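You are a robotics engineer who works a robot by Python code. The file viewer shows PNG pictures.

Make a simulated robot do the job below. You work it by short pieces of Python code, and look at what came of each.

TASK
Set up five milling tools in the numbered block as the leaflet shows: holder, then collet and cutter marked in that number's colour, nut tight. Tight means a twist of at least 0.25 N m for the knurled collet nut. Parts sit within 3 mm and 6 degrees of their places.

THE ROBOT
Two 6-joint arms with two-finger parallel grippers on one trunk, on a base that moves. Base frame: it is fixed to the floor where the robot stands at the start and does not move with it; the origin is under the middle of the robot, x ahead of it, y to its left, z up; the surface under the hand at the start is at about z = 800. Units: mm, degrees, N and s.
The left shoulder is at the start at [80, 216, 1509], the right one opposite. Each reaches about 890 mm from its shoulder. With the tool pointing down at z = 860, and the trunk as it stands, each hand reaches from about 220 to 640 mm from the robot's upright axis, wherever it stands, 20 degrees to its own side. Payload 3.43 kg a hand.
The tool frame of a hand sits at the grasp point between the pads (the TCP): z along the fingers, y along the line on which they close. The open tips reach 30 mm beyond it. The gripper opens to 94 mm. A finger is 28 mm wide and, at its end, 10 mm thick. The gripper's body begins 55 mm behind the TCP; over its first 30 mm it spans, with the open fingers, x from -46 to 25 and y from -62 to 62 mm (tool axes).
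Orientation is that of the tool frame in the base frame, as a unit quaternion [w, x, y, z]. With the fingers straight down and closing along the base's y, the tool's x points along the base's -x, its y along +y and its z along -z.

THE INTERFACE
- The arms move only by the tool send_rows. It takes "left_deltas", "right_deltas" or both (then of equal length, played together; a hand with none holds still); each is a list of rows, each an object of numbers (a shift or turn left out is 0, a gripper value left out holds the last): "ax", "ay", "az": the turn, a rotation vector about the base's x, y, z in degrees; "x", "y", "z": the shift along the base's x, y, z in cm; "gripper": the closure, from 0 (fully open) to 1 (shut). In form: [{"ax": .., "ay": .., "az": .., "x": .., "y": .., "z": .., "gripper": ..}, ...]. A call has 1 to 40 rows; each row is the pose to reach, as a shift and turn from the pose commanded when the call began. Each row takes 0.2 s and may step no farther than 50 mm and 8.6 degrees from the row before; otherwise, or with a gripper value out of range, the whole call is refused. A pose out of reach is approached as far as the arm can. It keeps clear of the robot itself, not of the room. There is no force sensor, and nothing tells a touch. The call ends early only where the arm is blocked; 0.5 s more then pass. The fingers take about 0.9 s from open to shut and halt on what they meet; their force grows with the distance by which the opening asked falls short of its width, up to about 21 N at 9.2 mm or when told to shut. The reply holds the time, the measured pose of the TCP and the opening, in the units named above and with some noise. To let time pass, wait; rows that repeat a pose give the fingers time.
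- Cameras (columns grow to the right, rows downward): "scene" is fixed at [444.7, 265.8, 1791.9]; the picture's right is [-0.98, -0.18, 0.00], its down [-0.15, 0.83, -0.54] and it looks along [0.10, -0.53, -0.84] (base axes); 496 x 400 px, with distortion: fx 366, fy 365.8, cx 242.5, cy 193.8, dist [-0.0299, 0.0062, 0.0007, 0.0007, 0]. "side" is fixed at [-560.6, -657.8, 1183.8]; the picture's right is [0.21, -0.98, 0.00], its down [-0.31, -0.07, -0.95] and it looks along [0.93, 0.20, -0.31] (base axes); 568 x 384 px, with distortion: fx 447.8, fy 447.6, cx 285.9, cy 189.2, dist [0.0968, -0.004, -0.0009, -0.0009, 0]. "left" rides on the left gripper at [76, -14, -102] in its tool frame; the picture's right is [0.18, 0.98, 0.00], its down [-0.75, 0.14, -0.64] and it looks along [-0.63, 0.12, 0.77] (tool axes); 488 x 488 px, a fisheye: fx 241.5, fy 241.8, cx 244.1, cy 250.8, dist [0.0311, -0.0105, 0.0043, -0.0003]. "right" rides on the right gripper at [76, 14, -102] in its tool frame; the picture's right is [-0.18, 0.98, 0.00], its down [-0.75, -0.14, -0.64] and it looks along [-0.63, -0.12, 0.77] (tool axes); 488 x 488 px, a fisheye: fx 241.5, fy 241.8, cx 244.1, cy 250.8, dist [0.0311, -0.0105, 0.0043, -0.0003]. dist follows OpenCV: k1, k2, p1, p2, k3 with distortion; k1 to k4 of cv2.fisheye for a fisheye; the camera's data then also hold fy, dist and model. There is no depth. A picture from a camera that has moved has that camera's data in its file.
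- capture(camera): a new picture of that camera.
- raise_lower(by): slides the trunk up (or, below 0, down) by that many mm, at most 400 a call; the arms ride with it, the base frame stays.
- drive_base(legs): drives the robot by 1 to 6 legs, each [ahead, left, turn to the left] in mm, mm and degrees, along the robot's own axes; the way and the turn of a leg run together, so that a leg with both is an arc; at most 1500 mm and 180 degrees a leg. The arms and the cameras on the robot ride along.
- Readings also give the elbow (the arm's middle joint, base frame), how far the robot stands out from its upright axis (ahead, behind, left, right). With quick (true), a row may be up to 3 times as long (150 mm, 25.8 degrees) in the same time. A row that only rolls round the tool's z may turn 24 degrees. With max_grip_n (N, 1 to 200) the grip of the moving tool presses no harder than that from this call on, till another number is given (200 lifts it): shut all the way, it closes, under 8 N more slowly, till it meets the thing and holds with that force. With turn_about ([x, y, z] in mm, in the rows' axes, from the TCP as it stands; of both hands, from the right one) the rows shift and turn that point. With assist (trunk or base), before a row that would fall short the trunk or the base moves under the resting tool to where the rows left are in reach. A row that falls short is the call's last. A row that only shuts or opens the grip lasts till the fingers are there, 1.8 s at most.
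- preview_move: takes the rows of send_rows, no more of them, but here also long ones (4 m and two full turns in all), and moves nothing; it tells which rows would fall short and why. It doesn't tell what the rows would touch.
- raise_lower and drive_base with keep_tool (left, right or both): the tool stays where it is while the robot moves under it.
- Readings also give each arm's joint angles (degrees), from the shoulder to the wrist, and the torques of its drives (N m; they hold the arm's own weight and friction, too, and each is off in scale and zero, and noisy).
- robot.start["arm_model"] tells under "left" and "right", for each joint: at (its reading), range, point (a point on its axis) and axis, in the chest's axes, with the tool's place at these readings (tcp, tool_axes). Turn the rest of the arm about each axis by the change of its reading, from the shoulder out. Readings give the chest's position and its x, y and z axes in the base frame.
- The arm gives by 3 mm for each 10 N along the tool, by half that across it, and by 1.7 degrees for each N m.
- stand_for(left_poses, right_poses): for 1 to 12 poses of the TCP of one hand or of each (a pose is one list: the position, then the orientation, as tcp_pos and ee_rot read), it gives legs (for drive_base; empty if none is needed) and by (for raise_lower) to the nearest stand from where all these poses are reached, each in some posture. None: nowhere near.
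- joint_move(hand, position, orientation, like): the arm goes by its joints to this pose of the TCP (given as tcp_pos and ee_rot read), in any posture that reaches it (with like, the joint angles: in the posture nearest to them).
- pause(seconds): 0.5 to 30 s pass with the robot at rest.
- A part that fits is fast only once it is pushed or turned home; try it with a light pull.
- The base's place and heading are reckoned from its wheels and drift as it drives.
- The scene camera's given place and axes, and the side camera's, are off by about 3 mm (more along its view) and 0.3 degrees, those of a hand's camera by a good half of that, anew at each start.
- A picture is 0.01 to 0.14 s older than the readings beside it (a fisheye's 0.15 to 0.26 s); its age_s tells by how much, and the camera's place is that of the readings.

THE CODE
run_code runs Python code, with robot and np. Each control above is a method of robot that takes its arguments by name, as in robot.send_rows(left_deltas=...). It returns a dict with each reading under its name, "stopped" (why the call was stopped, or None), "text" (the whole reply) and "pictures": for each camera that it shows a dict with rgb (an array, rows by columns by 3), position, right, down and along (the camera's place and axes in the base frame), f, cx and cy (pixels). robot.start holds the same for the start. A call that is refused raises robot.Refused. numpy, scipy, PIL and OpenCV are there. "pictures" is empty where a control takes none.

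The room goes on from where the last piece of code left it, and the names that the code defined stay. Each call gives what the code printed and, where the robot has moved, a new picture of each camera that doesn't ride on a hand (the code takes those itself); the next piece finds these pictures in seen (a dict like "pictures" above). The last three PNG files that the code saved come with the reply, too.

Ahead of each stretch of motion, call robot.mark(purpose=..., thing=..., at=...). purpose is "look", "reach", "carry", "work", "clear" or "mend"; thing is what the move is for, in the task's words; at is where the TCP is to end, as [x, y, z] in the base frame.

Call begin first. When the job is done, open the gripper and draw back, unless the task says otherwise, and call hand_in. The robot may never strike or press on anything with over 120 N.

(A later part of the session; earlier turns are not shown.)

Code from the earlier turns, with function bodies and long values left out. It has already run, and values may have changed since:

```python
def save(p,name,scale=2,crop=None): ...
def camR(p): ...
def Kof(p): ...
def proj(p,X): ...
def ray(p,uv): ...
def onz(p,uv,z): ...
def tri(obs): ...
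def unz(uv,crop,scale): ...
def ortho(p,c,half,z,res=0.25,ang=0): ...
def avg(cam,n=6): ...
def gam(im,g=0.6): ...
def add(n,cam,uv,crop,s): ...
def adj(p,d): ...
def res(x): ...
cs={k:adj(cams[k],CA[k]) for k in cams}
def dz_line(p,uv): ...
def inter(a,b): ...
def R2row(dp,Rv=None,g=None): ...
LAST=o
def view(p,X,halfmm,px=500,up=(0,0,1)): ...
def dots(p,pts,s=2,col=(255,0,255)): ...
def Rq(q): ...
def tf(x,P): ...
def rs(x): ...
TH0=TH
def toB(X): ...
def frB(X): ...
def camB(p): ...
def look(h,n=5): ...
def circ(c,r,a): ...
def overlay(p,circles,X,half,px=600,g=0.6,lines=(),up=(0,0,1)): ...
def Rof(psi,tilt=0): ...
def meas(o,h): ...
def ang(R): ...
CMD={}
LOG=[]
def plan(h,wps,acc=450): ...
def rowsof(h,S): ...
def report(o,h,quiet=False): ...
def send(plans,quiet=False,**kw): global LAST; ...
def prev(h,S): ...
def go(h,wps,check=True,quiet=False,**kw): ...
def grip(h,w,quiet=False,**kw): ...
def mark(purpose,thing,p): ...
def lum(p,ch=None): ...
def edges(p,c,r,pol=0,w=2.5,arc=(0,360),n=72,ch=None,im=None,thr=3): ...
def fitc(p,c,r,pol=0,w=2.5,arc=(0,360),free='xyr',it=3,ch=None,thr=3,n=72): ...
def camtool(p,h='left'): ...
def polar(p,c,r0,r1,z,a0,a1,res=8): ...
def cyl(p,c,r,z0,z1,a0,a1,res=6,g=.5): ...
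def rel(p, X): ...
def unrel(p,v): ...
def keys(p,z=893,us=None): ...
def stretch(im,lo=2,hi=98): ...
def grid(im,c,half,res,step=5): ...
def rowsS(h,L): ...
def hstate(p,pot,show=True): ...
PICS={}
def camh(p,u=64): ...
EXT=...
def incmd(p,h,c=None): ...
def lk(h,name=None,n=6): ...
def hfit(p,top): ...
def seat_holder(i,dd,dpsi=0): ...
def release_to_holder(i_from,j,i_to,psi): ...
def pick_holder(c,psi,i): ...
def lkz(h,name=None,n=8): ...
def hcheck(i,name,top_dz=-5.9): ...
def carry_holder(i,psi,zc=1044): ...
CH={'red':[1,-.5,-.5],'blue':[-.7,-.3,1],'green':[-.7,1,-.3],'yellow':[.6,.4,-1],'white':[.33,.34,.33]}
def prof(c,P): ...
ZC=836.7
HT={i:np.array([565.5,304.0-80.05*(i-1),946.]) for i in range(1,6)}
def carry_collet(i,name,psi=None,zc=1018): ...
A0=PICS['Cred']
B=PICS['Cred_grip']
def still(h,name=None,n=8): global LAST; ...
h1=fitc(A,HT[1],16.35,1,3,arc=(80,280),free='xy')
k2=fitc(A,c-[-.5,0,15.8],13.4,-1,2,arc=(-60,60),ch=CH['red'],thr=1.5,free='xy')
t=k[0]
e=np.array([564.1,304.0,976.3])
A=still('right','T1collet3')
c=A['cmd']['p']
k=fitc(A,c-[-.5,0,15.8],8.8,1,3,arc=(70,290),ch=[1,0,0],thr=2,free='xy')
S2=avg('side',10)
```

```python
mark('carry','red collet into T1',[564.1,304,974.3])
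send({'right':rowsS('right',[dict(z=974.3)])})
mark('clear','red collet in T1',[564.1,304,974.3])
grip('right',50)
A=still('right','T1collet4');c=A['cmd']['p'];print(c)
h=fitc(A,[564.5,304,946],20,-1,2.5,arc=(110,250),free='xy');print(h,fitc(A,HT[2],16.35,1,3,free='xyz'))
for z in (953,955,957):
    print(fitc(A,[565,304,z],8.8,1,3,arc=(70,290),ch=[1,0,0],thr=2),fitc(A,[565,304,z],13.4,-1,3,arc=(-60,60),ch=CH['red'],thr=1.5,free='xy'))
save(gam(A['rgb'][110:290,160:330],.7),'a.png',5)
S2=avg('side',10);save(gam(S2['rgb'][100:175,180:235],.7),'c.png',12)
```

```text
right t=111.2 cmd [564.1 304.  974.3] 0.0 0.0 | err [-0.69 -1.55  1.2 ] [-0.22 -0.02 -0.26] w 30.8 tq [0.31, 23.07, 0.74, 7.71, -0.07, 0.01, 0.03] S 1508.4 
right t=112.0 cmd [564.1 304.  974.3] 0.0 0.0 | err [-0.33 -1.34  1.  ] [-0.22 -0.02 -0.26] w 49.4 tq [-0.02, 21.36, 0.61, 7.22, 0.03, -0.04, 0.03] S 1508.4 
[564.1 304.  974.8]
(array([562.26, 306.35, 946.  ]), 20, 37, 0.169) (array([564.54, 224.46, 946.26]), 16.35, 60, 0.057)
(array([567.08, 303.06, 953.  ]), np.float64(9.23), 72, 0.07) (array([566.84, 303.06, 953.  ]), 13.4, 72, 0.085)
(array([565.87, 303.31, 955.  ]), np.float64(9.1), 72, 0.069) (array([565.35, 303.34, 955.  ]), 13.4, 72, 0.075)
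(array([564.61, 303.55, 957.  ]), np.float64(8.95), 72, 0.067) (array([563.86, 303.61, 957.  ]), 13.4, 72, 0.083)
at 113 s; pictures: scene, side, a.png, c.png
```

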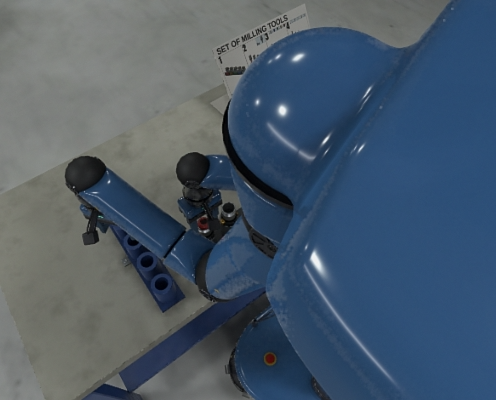

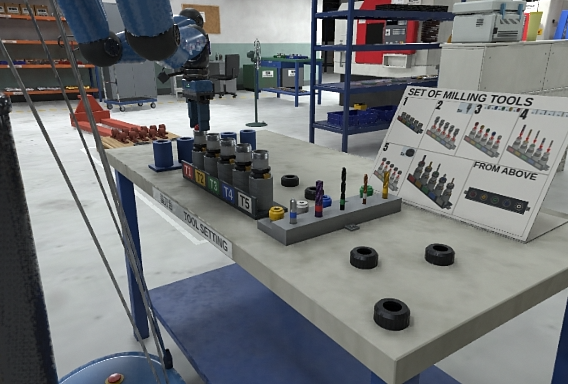

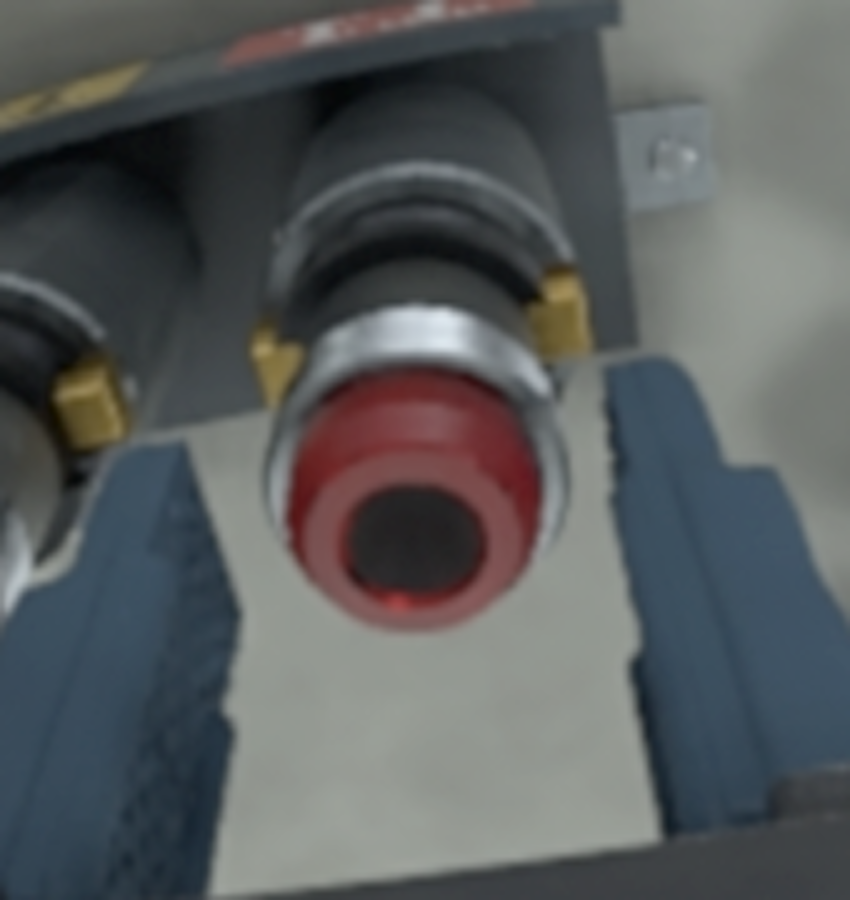

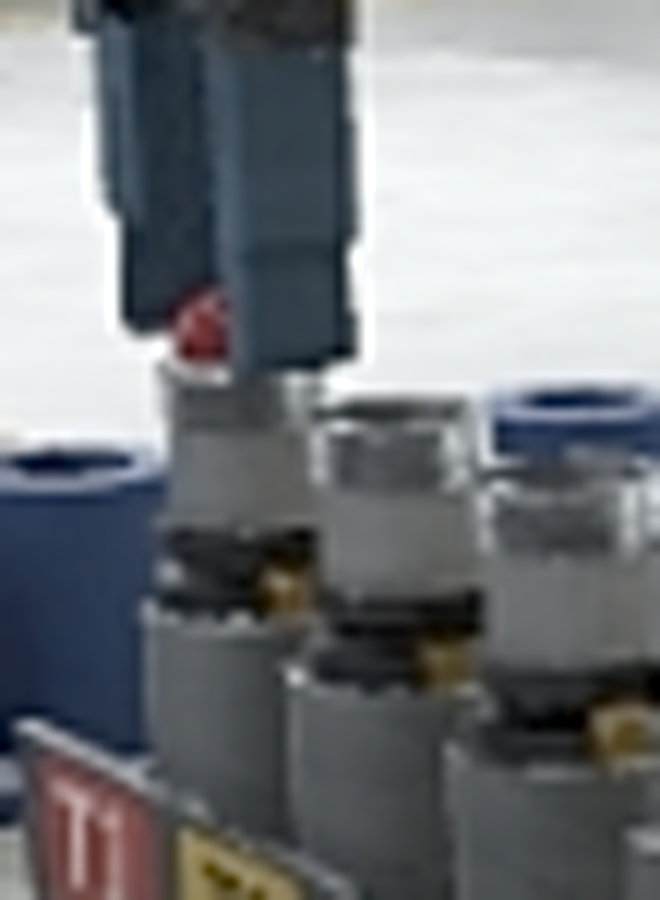

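```python
C={k:np.array([v+.6,-127.2,848.]) for k,v in {'red':730.8,'yellow':532.4,'green':796.2,'blue':664.8,'white':598.6}.items()}
def fetch_collet(name,psi=0,tilt=0,depth=9):
    c=C[name];c0=CMD['right']['p'].copy();zt=Rof(psi,tilt)[:,2]
    g=c-[0,0,depth]-30*zt;mark('reach',f'{name} collet',g)
    go('right',[dict(z=1004,r=16,w=52),dict(p=[g[0],g[1]+8,1000],psi=psi,tilt=tilt,r=40),dict(p=[g[0],g[1],925],r=10),dict(z=g[2]+10,v=150,r=2),dict(p=g,v=50)],quiet=True)
    grip('right',0);assert 29<LAST['right_gripper_width']<32.5
    return lkz('right',name+'_grip')
def cmeas(i,name,dz):
    A=still('right',name+'_hover');c=A['cmd']['p'];psi=A['cmd']['psi']
    h=fitc(A,HT[i],16.35,1,3,arc=(psi+80,psi+280),free='xy')
    t=c+Rof(psi,A['cmd']['tilt'])[:,2]*30+[0,0,dz]
    try: k=fitc(A,t,13.4,-1 if name!='white' else 0,3,arc=(psi-65,psi+65),ch=CH[name],thr=1.2,free='xy')
    except Exception as ex: k=(t,'fail')
    print('holder',h,'collet',k,'diff',(h[0]-k[0])[:2]);t=k[0]
    save(overlay(A,[(h[0],20),(h[0],16.35),(t,13.4),(t-[0,0,6.6],16.4),(t-[0,0,40],12)],HT[i]+[0,0,25],40,800),'b.png',1)
    return (h[0]-k[0])[:2]
B=fetch_collet('yellow')
HT[2]=np.array([564.6,224.1,946.])
g=CMD['right']['p'].copy();e=np.r_[HT[2][:2],1016];mark('carry','yellow collet to T2',e)
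go('right',[dict(z=1022,r=55,v=170),dict(p=[e[0]-8,e[1]-60,1022],r=40),dict(p=e)])
dd=cmeas(2,'yellow',9)
```

```text
right t=118.4 cmd [ 533.  -127.2  869. ] 0.0 0.0 | err [0.08 1.03 6.8 ] [-0.22  0.    0.  ] w 0.0 tq [0.57, 2.93, 0.66, 2.25, -0.58, 0.06, 0.03] S 1507.5 
Traceback (most recent call last):
  File "code57", line 18, in <module>
    B=fetch_collet('yellow')
  File "code57", line 7, in fetch_collet
    grip('right',0);assert 29<LAST['right_gripper_width']<32.5
                           ^^^^^^^^^^^^^^^^^^^^^^^^^^^^^^^^^^^
AssertionError
at 118 s; pictures: scene, side
```

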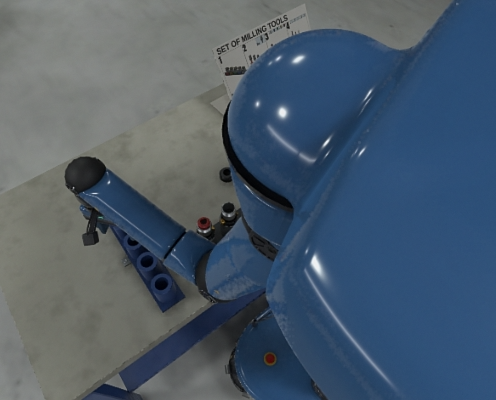

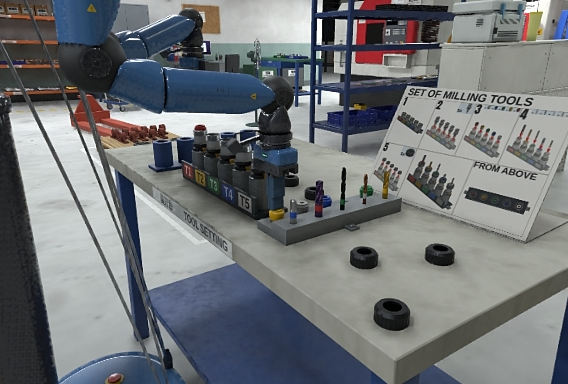

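```python
for l in LOG[-3:]: print(l[1],l[2],l[4]['right_gripper_width'],l[4]['right_joint torques'],l[4]['clock'])
A=lkz('right','yellow_fail');print(A['cmd'])
save(gam(A['rgb']),'a.png',2)
S2=avg('side',10);save(gam(S2['rgb'][140:235,245:315],.7),'c.png',11)
```

```text
{'p': array([564.1, 304. , 974.3]), 'psi': np.float64(0.0), 'tilt': np.float64(0.0), 'w': np.float64(50.0)} [563.56 302.59 975.1 ] 49.4 [0.03, 21.67, 0.78, 7.04, 0.05, -0.06, 0.01] 112.5
{'p': array([ 533. , -127.2,  869. ]), 'psi': np.float64(0.0), 'tilt': np.float64(0.0), 'w': np.float64(52.0)} [ 532.99 -126.95  870.9 ] 52.0 [-0.03, 7.06, 0.73, 7.13, 0.04, -0.03, 0.03] 117.2
{'p': array([ 533. , -127.2,  869. ]), 'psi': np.float64(0.0), 'tilt': np.float64(0.0), 'w': np.float64(0.0)} [ 533.08 -126.17  875.8 ] 0.0 [0.57, 2.93, 0.66, 2.25, -0.58, 0.06, 0.03] 118.4
{'p': array([ 533.  , -127.2 ,  874.15]), 'psi': np.float64(0.0), 'tilt': np.float64(0.0), 'w': np.float64(0.0)}
at 118 s; pictures: a.png, c.png
```

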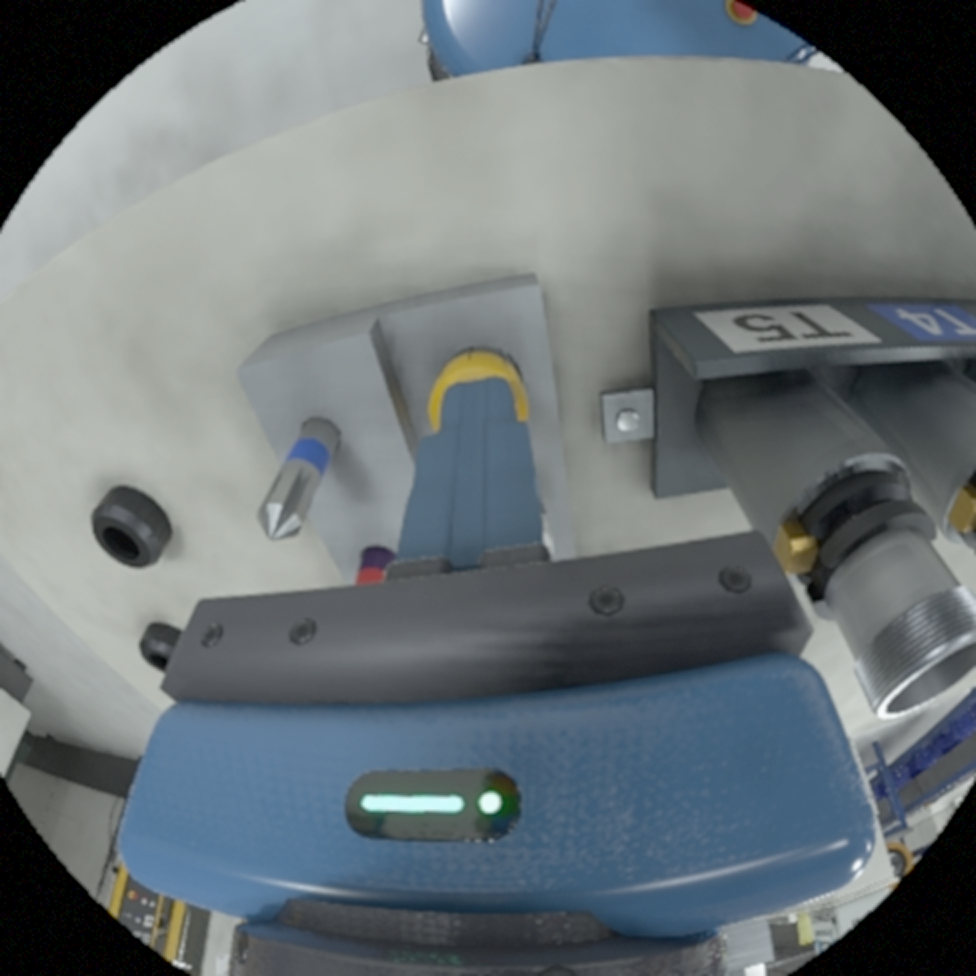

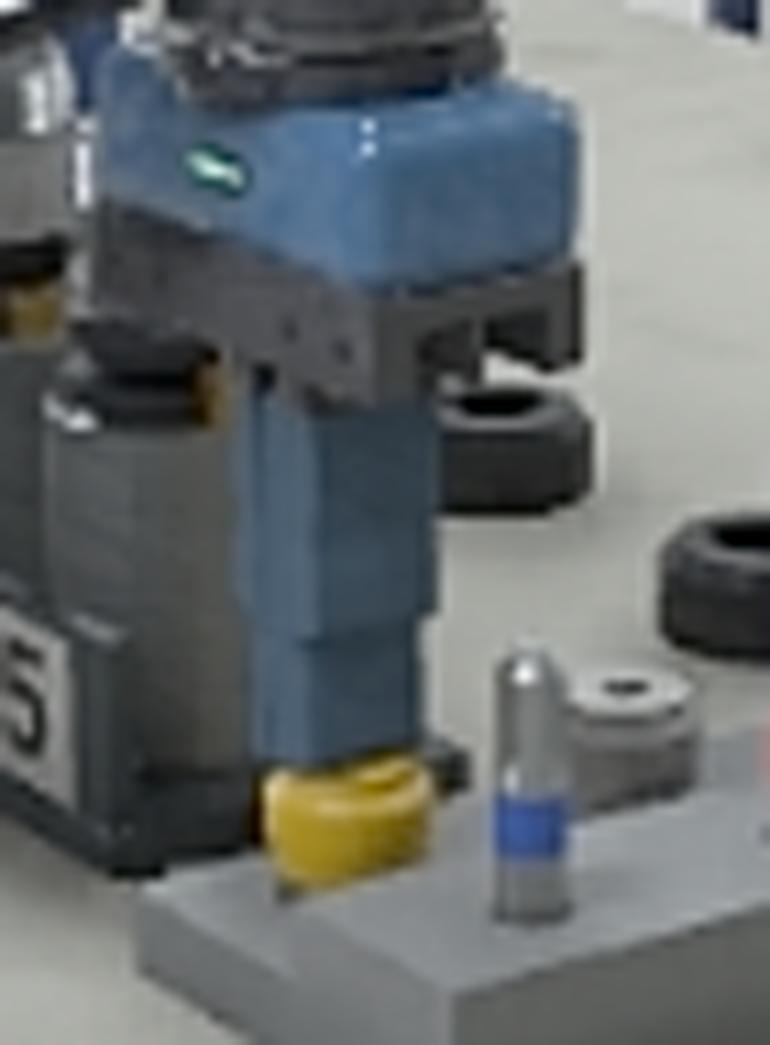

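```python
EXT['right']['t']=np.array([76.1,14.7,-102.6])
A=incmd(A,'right',A['cmd'])
q=onz(A,unz((480,378),(0,0),2),A['cmd']['p'][2]-30);print('tip edge in tool',(q-A['cmd']['p'])@Rof(0))
print(fitc(A,[533,-127,838.4],16.4,-1,3,arc=(100,260),ch=CH['yellow'],free='xy',thr=1.5))
for k in C: C[k][2]=845.
for i in HT: HT[i][2]=943.1
g=np.array([533,-127.2,863.8]);mark('mend','yellow collet',g)
send({'right':rowsS('right',[dict(z=878),dict(w=25),dict(w=50),dict(),dict(),dict(z=872),dict(z=866),dict(z=863.8)])})
grip('right',0);assert 29<LAST['right_gripper_width']<32.5
B=lkz('right','yellow_grip');save(gam(B['rgb'][110:290,160:330],.7),'a.png',4)
g=CMD['right']['p'].copy();e=np.r_[HT[2][:2],1012];mark('carry','yellow collet to T2',e)
go('right',[dict(z=1018,r=55,v=170),dict(p=[e[0]-8,e[1]-60,1018],r=40),dict(p=e)])
dd=cmeas(2,'yellow',11)
```

```text
tip edge in tool [15.2   0.68 30.  ]
(array([ 530.54, -129.08,  838.4 ]), 16.4, 39, 0.22)
right t=120.9 cmd [ 533.  -127.2  863.8] 0.0 0.0 | err [ 0.11 -0.46  0.7 ] [-0.22  0.    0.  ] w 50.2 tq [-0.31, 7.53, 0.69, 6.68, 0.04, 0.03, 0.04] S 1508.6 
right t=122.0 cmd [ 533.  -127.2  863.8] 0.0 0.0 | err [-0.03 -0.46  0.7 ] [-0.07  0.04 -0.11] w 30.6 tq [0.04, 5.63, 0.75, 6.79, 0.11, -0.22, 0.04] S 1508.6 
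right t=125.9 cmd [ 565.5   223.95 1012.  ] 0.0 0.0 | err [-1.96 -1.57  1.4 ] [-0.07 -0.06 -0.15] w 30.6 tq [0.73, 18.29, 0.82, 7.78, 0.16, 0.01, -0.04] S 1508.6 
holder (array([564.62, 224.25, 943.1 ]), 16.35, 67, 0.034) collet (array([564.68, 223.4 , 993.77]), 13.4, 72, 0.063) diff [-0.05  0.85]
at 126 s; pictures: scene, side, a.png, b.png
```

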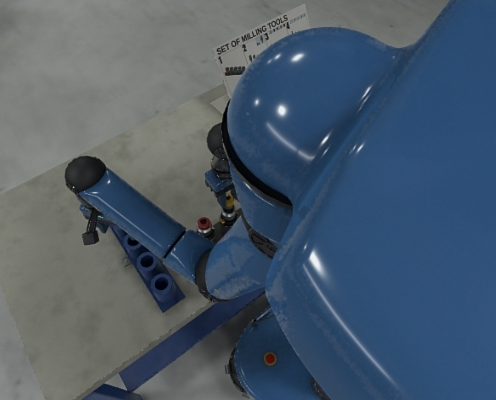

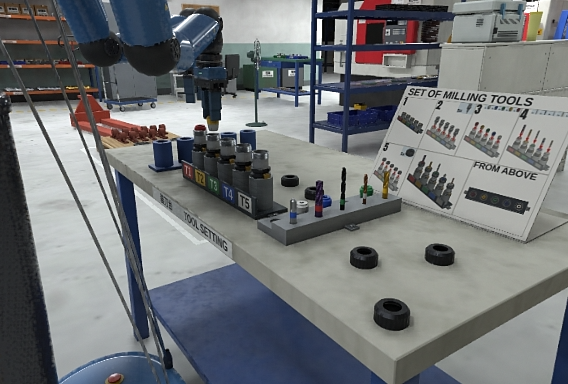

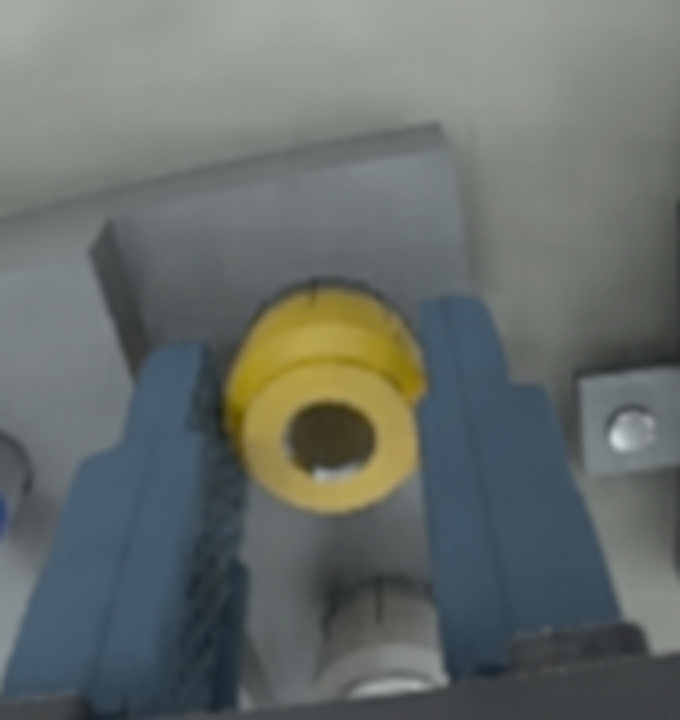

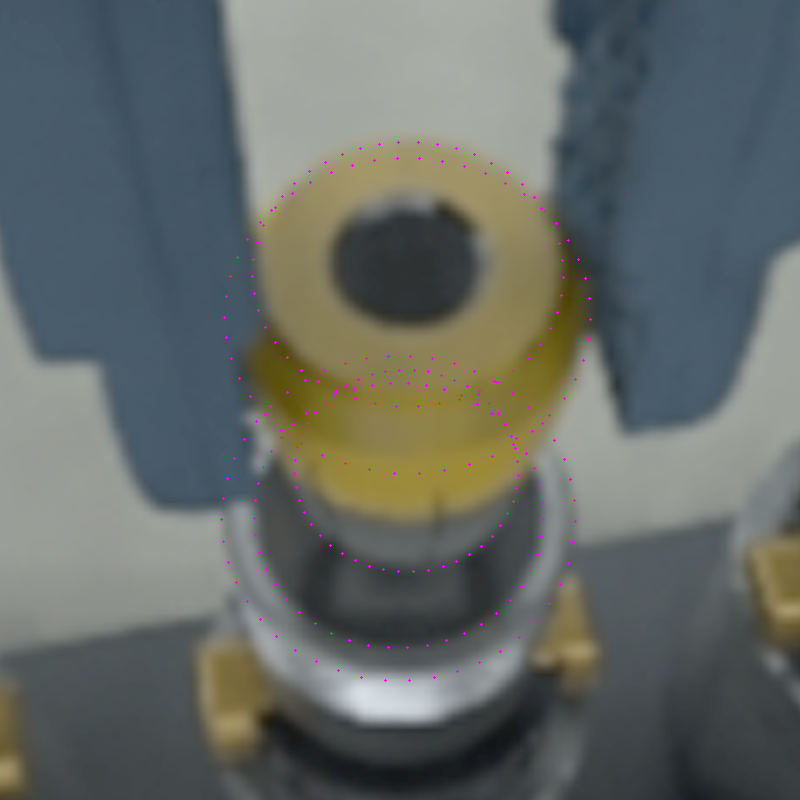

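```python
def seat_collet(i,name,dd,z=969.5):
    e=CMD['right']['p']+np.r_[dd,0];e[2]=z;mark('carry',f'{name} collet into T{i}',e)
    go('right',[dict(p=[e[0],e[1],1000],v=80,r=5),dict(z=981,v=70,r=2),dict(p=e,v=25)])
seat_collet(2,'yellow',dd)
A=still('right','T2press');print(A['cmd']['p'],fitc(A,HT[3],16.35,1,3,free='xyz'))
mark('work','light pull on yellow collet',CMD['right']['p']+[0,0,7.5])
go('right',[dict(z=977,v=30)])
A2=still('right','T2pull');print(A2['cmd']['p'],fitc(A2,HT[3],16.35,1,3,free='xyz'))
save(np.hstack([gam(p['rgb'][140:260,190:300],.6) for p in (PICS['yellow_hover'],A,A2)]),'a.png',4.5)
```

```text
right t=127.8 cmd [565.45 224.8  969.5 ] 0.0 0.0 | err [-1.29 -0.6   5.3 ] [-0.07  0.    0.  ] w 30.6 tq [-0.5, 14.46, 0.64, 4.68, 0.08, 0.35, 0.05] S 1509.3 
[565.45 224.8  974.53] (array([563.38, 146.59, 948.7 ]), 16.35, 72, 0.268)
right t=129.1 cmd [565.45 224.8  977.  ] 0.0 0.0 | err [-0.93 -0.26  1.1 ] [-0.07  0.    0.  ] w 30.6 tq [0.06, 18.84, 0.76, 7.69, -0.04, 0.01, 0.0] S 1509.1 
[565.45 224.8  978.03] (array([563.18, 146.02, 948.3 ]), 16.35, 72, 0.297)
at 130 s; pictures: scene, side, a.png
```

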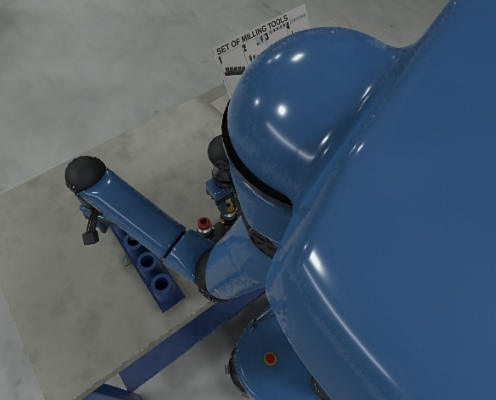

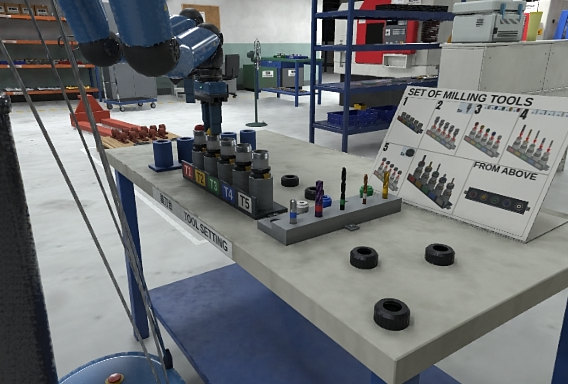

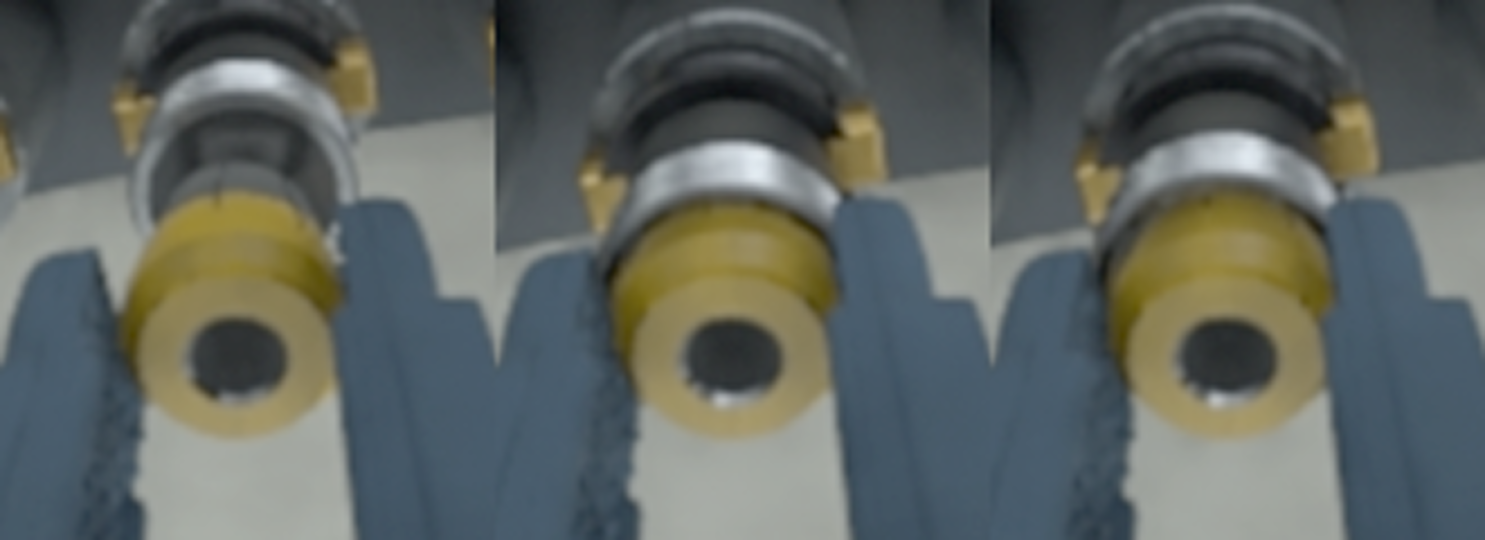

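```python
c=CMD['right']['p'].copy()
mark('carry','yellow collet into T2',[c[0],c[1],973.5])
send({'right':rowsS('right',[dict(z=974.5),dict(z=973.5),dict(w=40),dict(),dict()])},quiet=True)
A=still('right','T2rel')
def ctop(A,i,name):
    psi=A['cmd']['psi'];out=[]
    k=fitc(A,np.r_[HT[i][:2],954],13.4,-1,3,arc=(psi-65,psi+65),ch=CH[name],thr=1.2,free='xy')
    n=fitc(A,HT[i]-[0,0,15],19.8,-1,3,arc=(psi+125,psi+235),free='xy',thr=1.5)
    print('top',k,'nose',n,'diff',(k[0]-n[0])[:2])
ctop(A,2,'yellow')
mark('work','press yellow collet home',[c[0],c[1],977])
send({'right':rowsS('right',[dict(z=982),dict(z=989),dict(w=25),dict(w=10),dict(),dict(),dict(z=986),dict(z=983),dict(z=980),dict(z=977)])})
A2=still('right','T2press2');print(A2['cmd']['p'])
S2=avg('side',10);save(gam(S2['rgb'][100:175,180:235],.7),'c.png',12)
save(np.hstack([gam(p['rgb'][140:260,190:300],.6) for p in (A,A2)]),'a.png',5)
```

```text
top (array([565.37, 223.69, 954.  ]), 13.4, 72, 0.069) nose (array([564.84, 223.45, 928.1 ]), 19.8, 60, 0.121) diff [0.52 0.24]
right t=134.7 cmd [565.45 224.8  977.  ] 0.0 0.0 | err [-0.82 -1.39  9.  ] [-0.07  0.11  0.04] w 9.5 tq [-0.73, 10.01, 0.64, 1.19, 0.35, 0.55, 0.04] S 1508.3 
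[565.45 224.8  985.57]
at 135 s; pictures: scene, side, c.png, a.png
```

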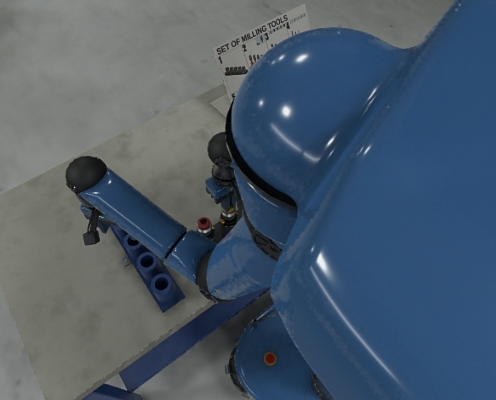

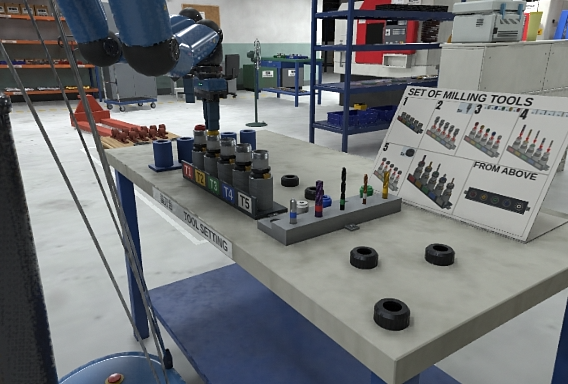

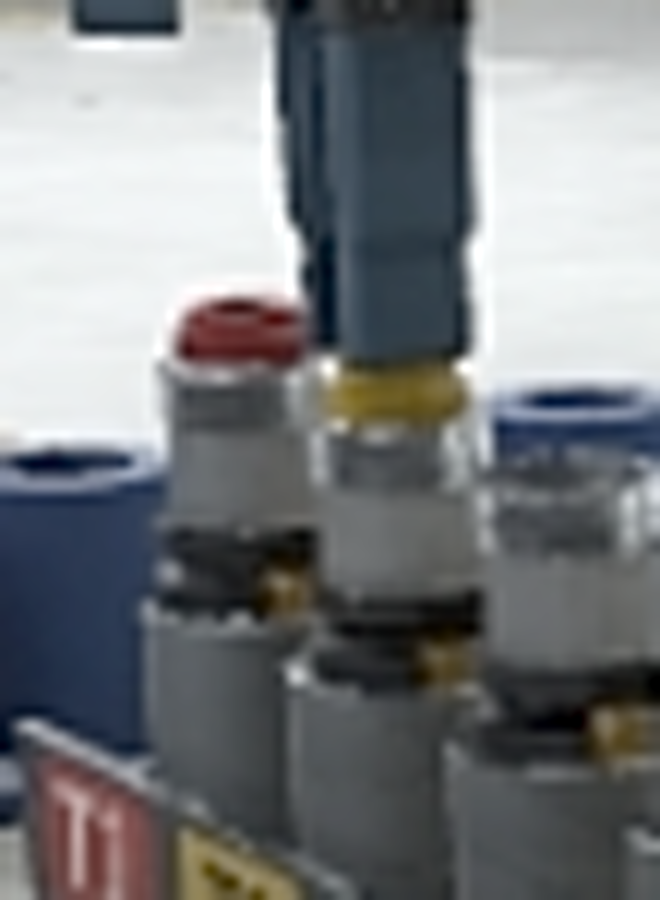

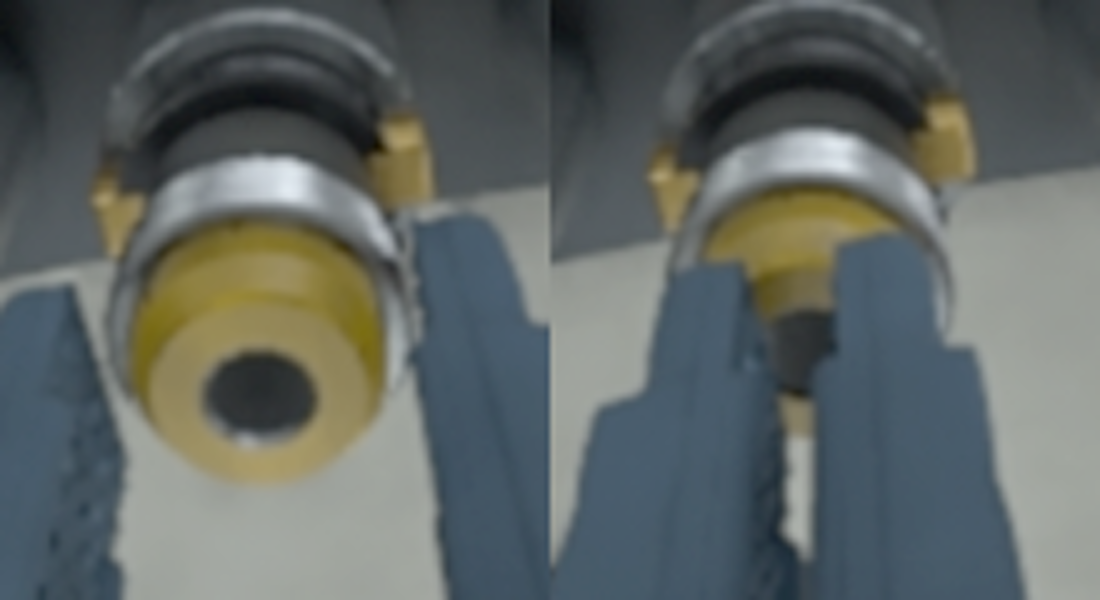

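```python
for i in HT: HT[i]=np.array([564.7,304.2-80.05*(i-1),943.5])
def fetch_collet(name,psi=0,tilt=0,depth=11.2):
    c=C[name];zt=Rof(psi,tilt)[:,2]
    g=c-[0,0,depth]-30*zt;mark('reach',f'{name} collet',g)
    go('right',[dict(z=1004,r=16),dict(p=[g[0],g[1]+10,1000],psi=psi,tilt=tilt,w=52,r=40),dict(p=[g[0],g[1],925],r=10),dict(z=g[2]+10,v=150,r=2),dict(p=g,v=50)])
    grip('right',0);assert 29<LAST['right_gripper_width']<32.5
    return lkz('right',name+'_grip')
B=fetch_collet('green',0,6)
g=CMD['right']['p'].copy();e=np.r_[HT[3][:2],1012]-[30*np.sin(np.radians(6)),0,0];mark('carry','green collet to T3',e)
go('right',[dict(z=915,r=12,v=150),dict(p=[700,0,1016],r=80),dict(p=e)])
dd=cmeas(3,'green',11)
```

```text
right t=140.5 cmd [ 793.66 -127.2   863.64] 0.0 6.0 | err [-1.99  0.49  2.56] [0.1  0.02 0.05] w 51.4 tq [-0.12, 23.6, 0.71, 5.04, -0.04, 0.08, 0.05] S 1507.9 
right t=141.5 cmd [ 793.66 -127.2   863.64] 0.0 6.0 | err [-1.9  -1.36  0.46] [ 0.2  -0.1  -0.25] w 30.8 tq [-0.14, 23.85, 0.64, 5.42, 0.3, 0.16, -0.01] S 1507.8 
right t=144.8 cmd [ 561.56  144.1  1012.  ] 0.0 6.0 | err [-1.63 -0.92  0.  ] [ 0.1  -0.04 -0.1 ] w 30.8 tq [0.71, 14.87, 0.77, 7.34, 0.03, 0.08, -0.03] S 1507.9 
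holder (array([564.49, 143.04, 943.5 ]), 16.35, 72, 0.071) collet (array([565.58, 143.04, 992.81]), 13.4, 72, 0.227) diff [-1.09  0.  ]
at 145 s; pictures: scene, side, b.png
```

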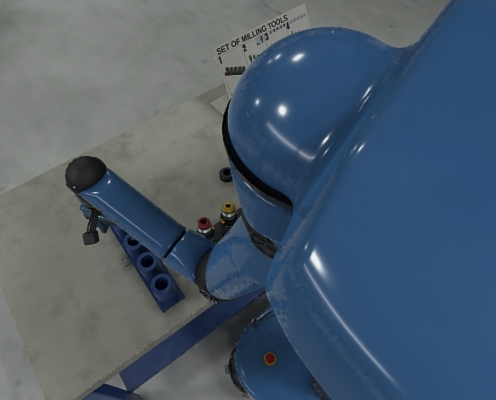

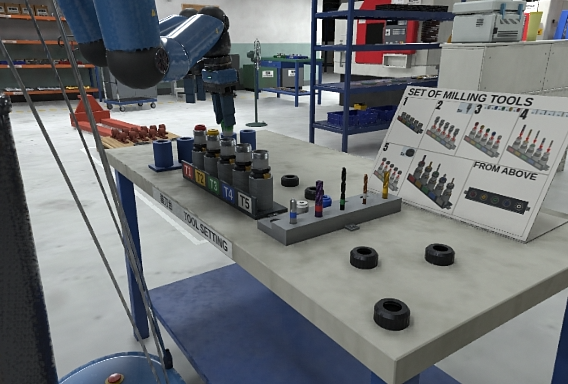

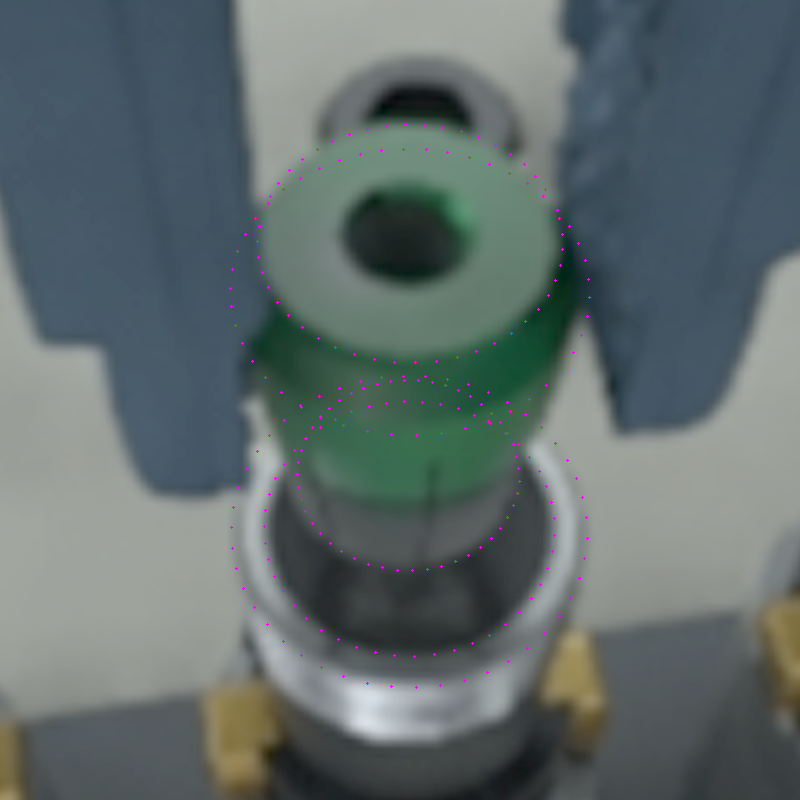

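```python
def release(h,thing,w,dz=0):
    c=CMD[h];mark('clear',thing,c['p']+[0,0,dz]);send({h:rowsS(h,[dict(w=w,dp=[0,0,dz]),dict(),dict()])},quiet=True)
seat_collet(3,'green',dd,972.5)
release('right','green collet in T3',46,1.5)
A=lkz('right','T3rel');ctop(A,3,'green');save(gam(A['rgb'][130:270,180:310],.6),'a.png',4)
B=fetch_collet('blue',45,0)
g=CMD['right']['p'].copy();e=np.r_[HT[4][:2],1012];mark('carry','blue collet to T4',e)
go('right',[dict(z=950,r=25,v=150),dict(p=[630,-25,1018],r=50),dict(p=e,psi=30)])
dd=cmeas(4,'blue',11)
```

```text
right t=146.7 cmd [560.48 144.1  972.5 ] 0.0 6.0 | err [-1.08 -0.06  1.6 ] [ 0.2   0.11 -0.17] w 30.8 tq [-0.51, 10.79, 0.55, 5.96, 0.05, 0.1, 0.05] S 1509.0 
top (array([566.  , 142.88, 954.  ]), 13.4, 72, 0.207) nose (array([565.43, 143.12, 928.5 ]), 19.8, 62, 0.063) diff [ 0.57 -0.24]
right t=151.8 cmd [ 665.4 -127.2  863.8] 45.0 0.0 | err [-1.63 -2.68  1.6 ] [0.19 0.   0.23] w 52.1 tq [-0.41, 16.03, 0.64, 6.96, -0.02, -0.02, 0.08] S 1508.3 
right t=153.0 cmd [ 665.4 -127.2  863.8] 45.0 0.0 | err [-0.99 -2.62  1.5 ] [0.19 0.   0.23] w 31.7 tq [0.07, 16.5, 0.81, 6.48, -0.01, -0.04, 0.02] S 1508.3 
right t=156.1 cmd [ 564.7    64.05 1012.  ] 30.0 0.0 | err [-0.81 -0.48  1.2 ] [0.03 0.07 0.35] w 31.7 tq [-0.5, 12.82, 0.68, 7.05, 0.06, -0.04, 0.04] S 1508.3 
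holder (array([566.02,  63.2 , 943.5 ]), 16.35, 72, 0.053) collet (array([564.64,  62.8 , 993.57]), 13.4, 72, 0.134) diff [1.37 0.4 ]
at 157 s; pictures: scene, side, a.png, b.png
```

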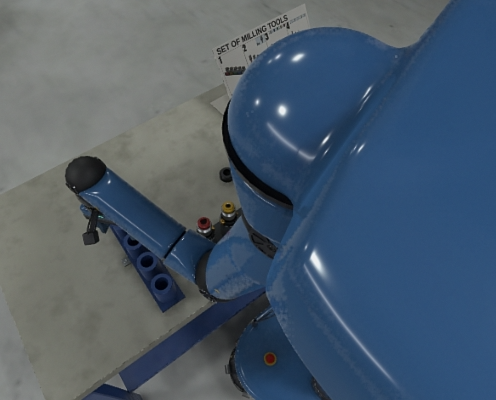

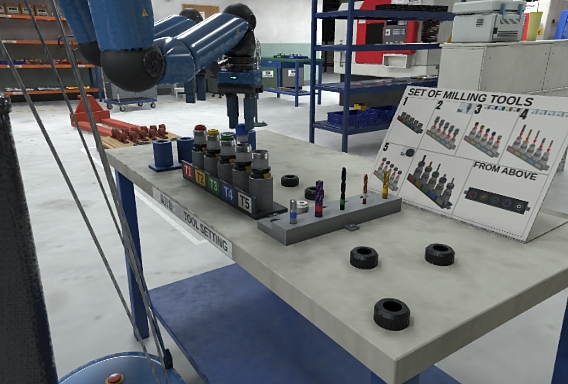

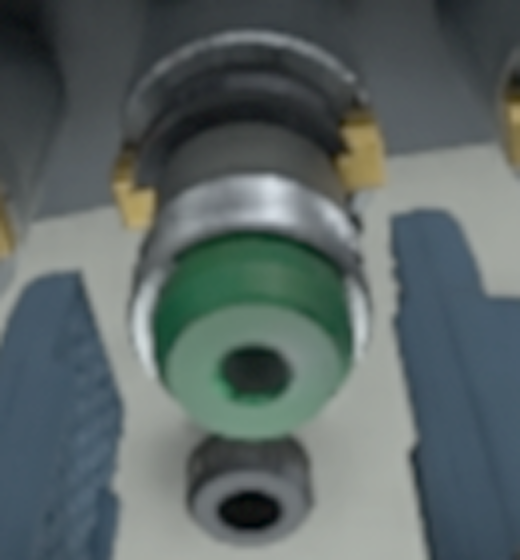

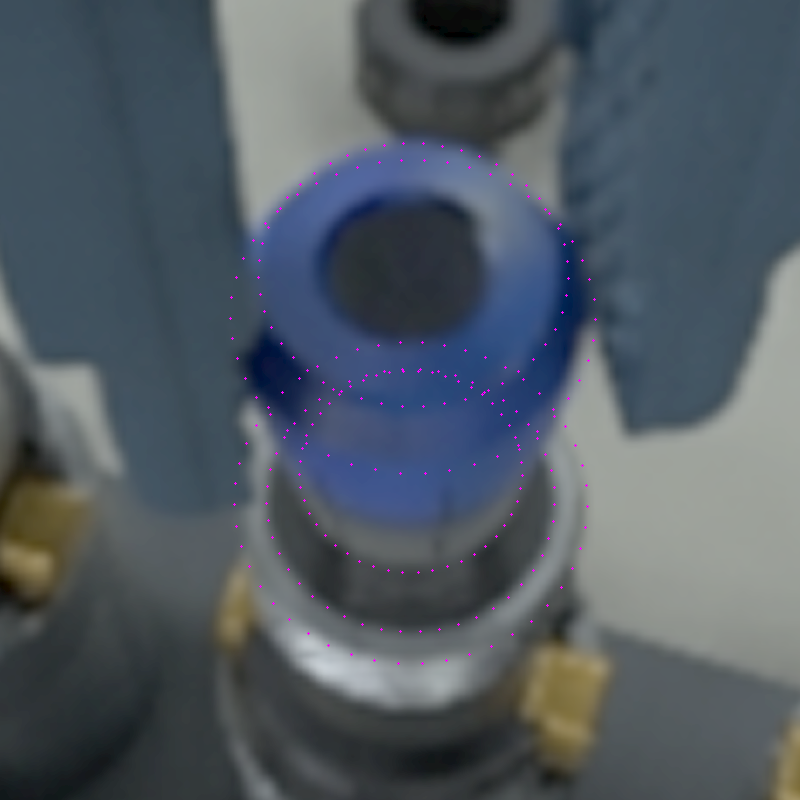

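```python
seat_collet(4,'blue',dd,972.5)
release('right','blue collet in T4',46,1.5)
A=lkz('right','T4rel');ctop(A,4,'blue');save(gam(A['rgb'][130:270,180:310],.6),'a.png',4)
B=fetch_collet('white',10,0)
g=CMD['right']['p'].copy();e=np.r_[HT[5][:2]+[.8,-.3],1012];mark('carry','white collet to T5',e)
go('right',[dict(z=1014,r=40,v=160),dict(p=e)])
dd=cmeas(5,'white',11)
```

```text
right t=157.8 cmd [566.07  64.45 972.5 ] 30.0 0.0 | err [-0.63 -1.07  2.1 ] [0.14 0.07 0.35] w 31.7 tq [0.47, 10.2, 0.73, 6.06, 0.07, 0.04, -0.02] S 1508.4 
top (array([567.28,  63.75, 954.  ]), 13.4, 72, 0.065) nose (array([566.15,  63.77, 928.5 ]), 19.8, 62, 0.053) diff [ 1.13 -0.01]
right t=162.1 cmd [ 599.2 -127.2  863.8] 10.0 0.0 | err [-0.99  0.49  0.5 ] [ 0.23  0.14 -0.08] w 51.8 tq [0.04, 10.83, 0.69, 6.78, 0.02, -0.03, 0.02] S 1508.3 
right t=163.3 cmd [ 599.2 -127.2  863.8] 10.0 0.0 | err [-0.99  0.49  1.  ] [ 0.37  0.14 -0.08] w 32.1 tq [-0.11, 11.74, 0.8, 6.41, 0.11, -0.06, 0.01] S 1508.3 
right t=165.7 cmd [ 565.5  -16.3 1012. ] 10.0 0.0 | err [-0.79 -0.79 -0.7 ] [ 0.33  0.07 -0.22] w 32.1 tq [0.62, 10.84, 0.65, 7.27, 0.14, 0.03, -0.04] S 1508.3 
holder (array([564.07, -16.13, 943.5 ]), 16.35, 72, 0.064) collet (array([565.68, -17.27, 992.5 ]), 13.4, 64, 0.132) diff [-1.61  1.15]
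at 166 s; pictures: scene, side, a.png, b.png
```

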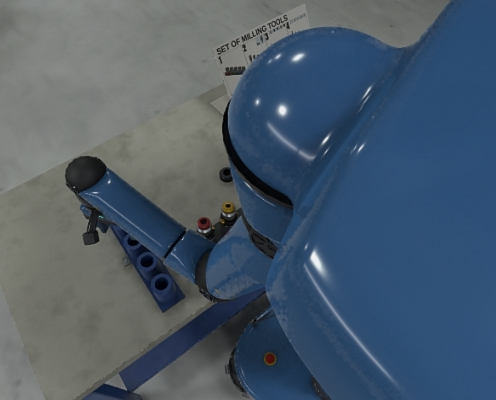

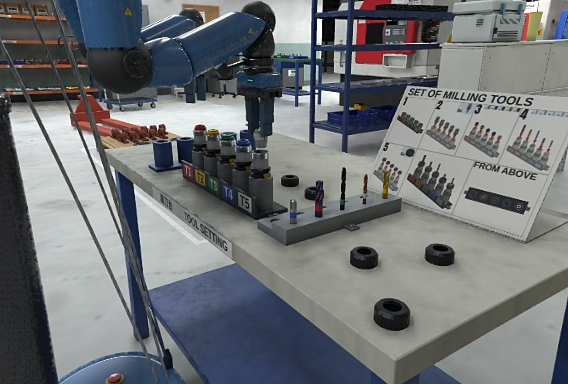

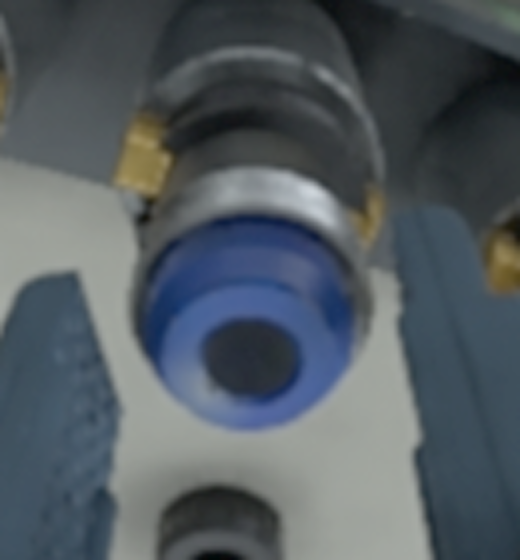

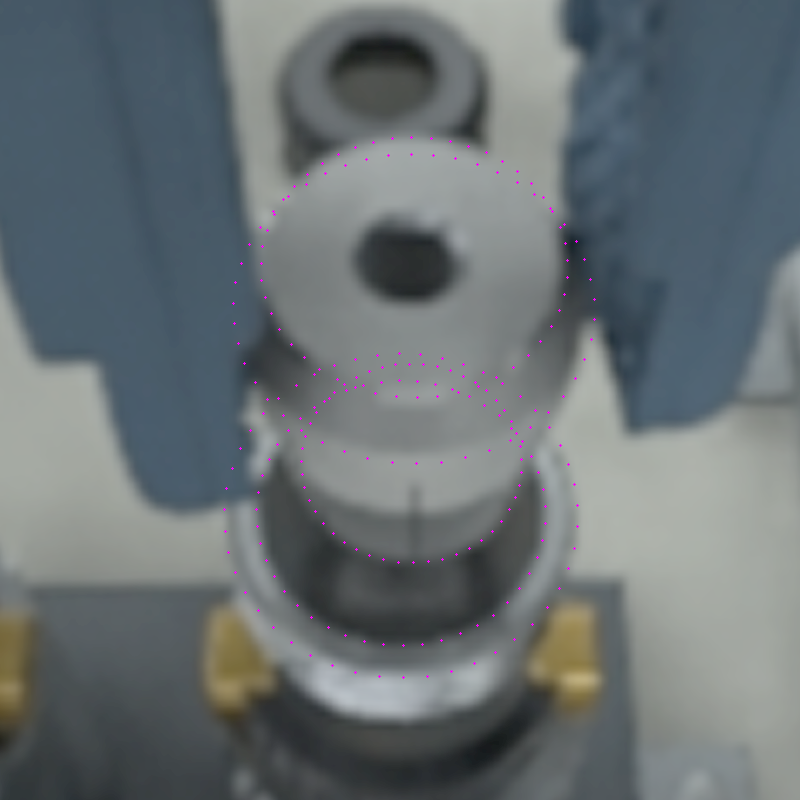

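```python
seat_collet(5,'white',dd,972.3)
release('right','white collet in T5',46,1.5)
A=lkz('right','T5rel');ctop(A,5,'white');save(gam(A['rgb'],.6),'a.png',2)
Lp=lk('left','park');save(gam(Lp['rgb']),'b.png',2)
K={'blue':532.4,'red':598.5,'green':664.2,'white':730.3,'yellow':796.0}
K={k:np.array([v+.6,-187.3,832.5]) for k,v in K.items()}
SDb=dict(cs['sd']);RB0=np.array([[np.cos(np.radians(TH0)),np.sin(np.radians(TH0)),0],[-np.sin(np.radians(TH0)),np.cos(np.radians(TH0)),0],[0,0,1]])
SDb['position']=RB0@SDb['position']
for k in('right','down','along'): SDb[k]=RB0@cs['sd'][k]
def side(n=12):
    q=dict(SDb);q['rgb']=avg('side',n)['rgb'];return q
S2=side();save(gam(S2['rgb'][115:230,180:400],.7),'c.png',6)
```

```text
right t=167.5 cmd [563.89 -15.15 972.3 ] 10.0 0.0 | err [0.61 0.75 2.7 ] [ 0.23  0.14 -0.08] w 32.1 tq [-1.18, 8.49, 0.74, 5.74, 0.37, 0.04, 0.06] S 1508.4 
top (array([565.33, -15.82, 954.  ]), 13.4, 63, 0.113) nose (array([565.08, -15.66, 928.5 ]), 19.8, 54, 0.061) diff [ 0.25 -0.15]
at 168 s; pictures: scene, side, a.png, b.png, c.png
```

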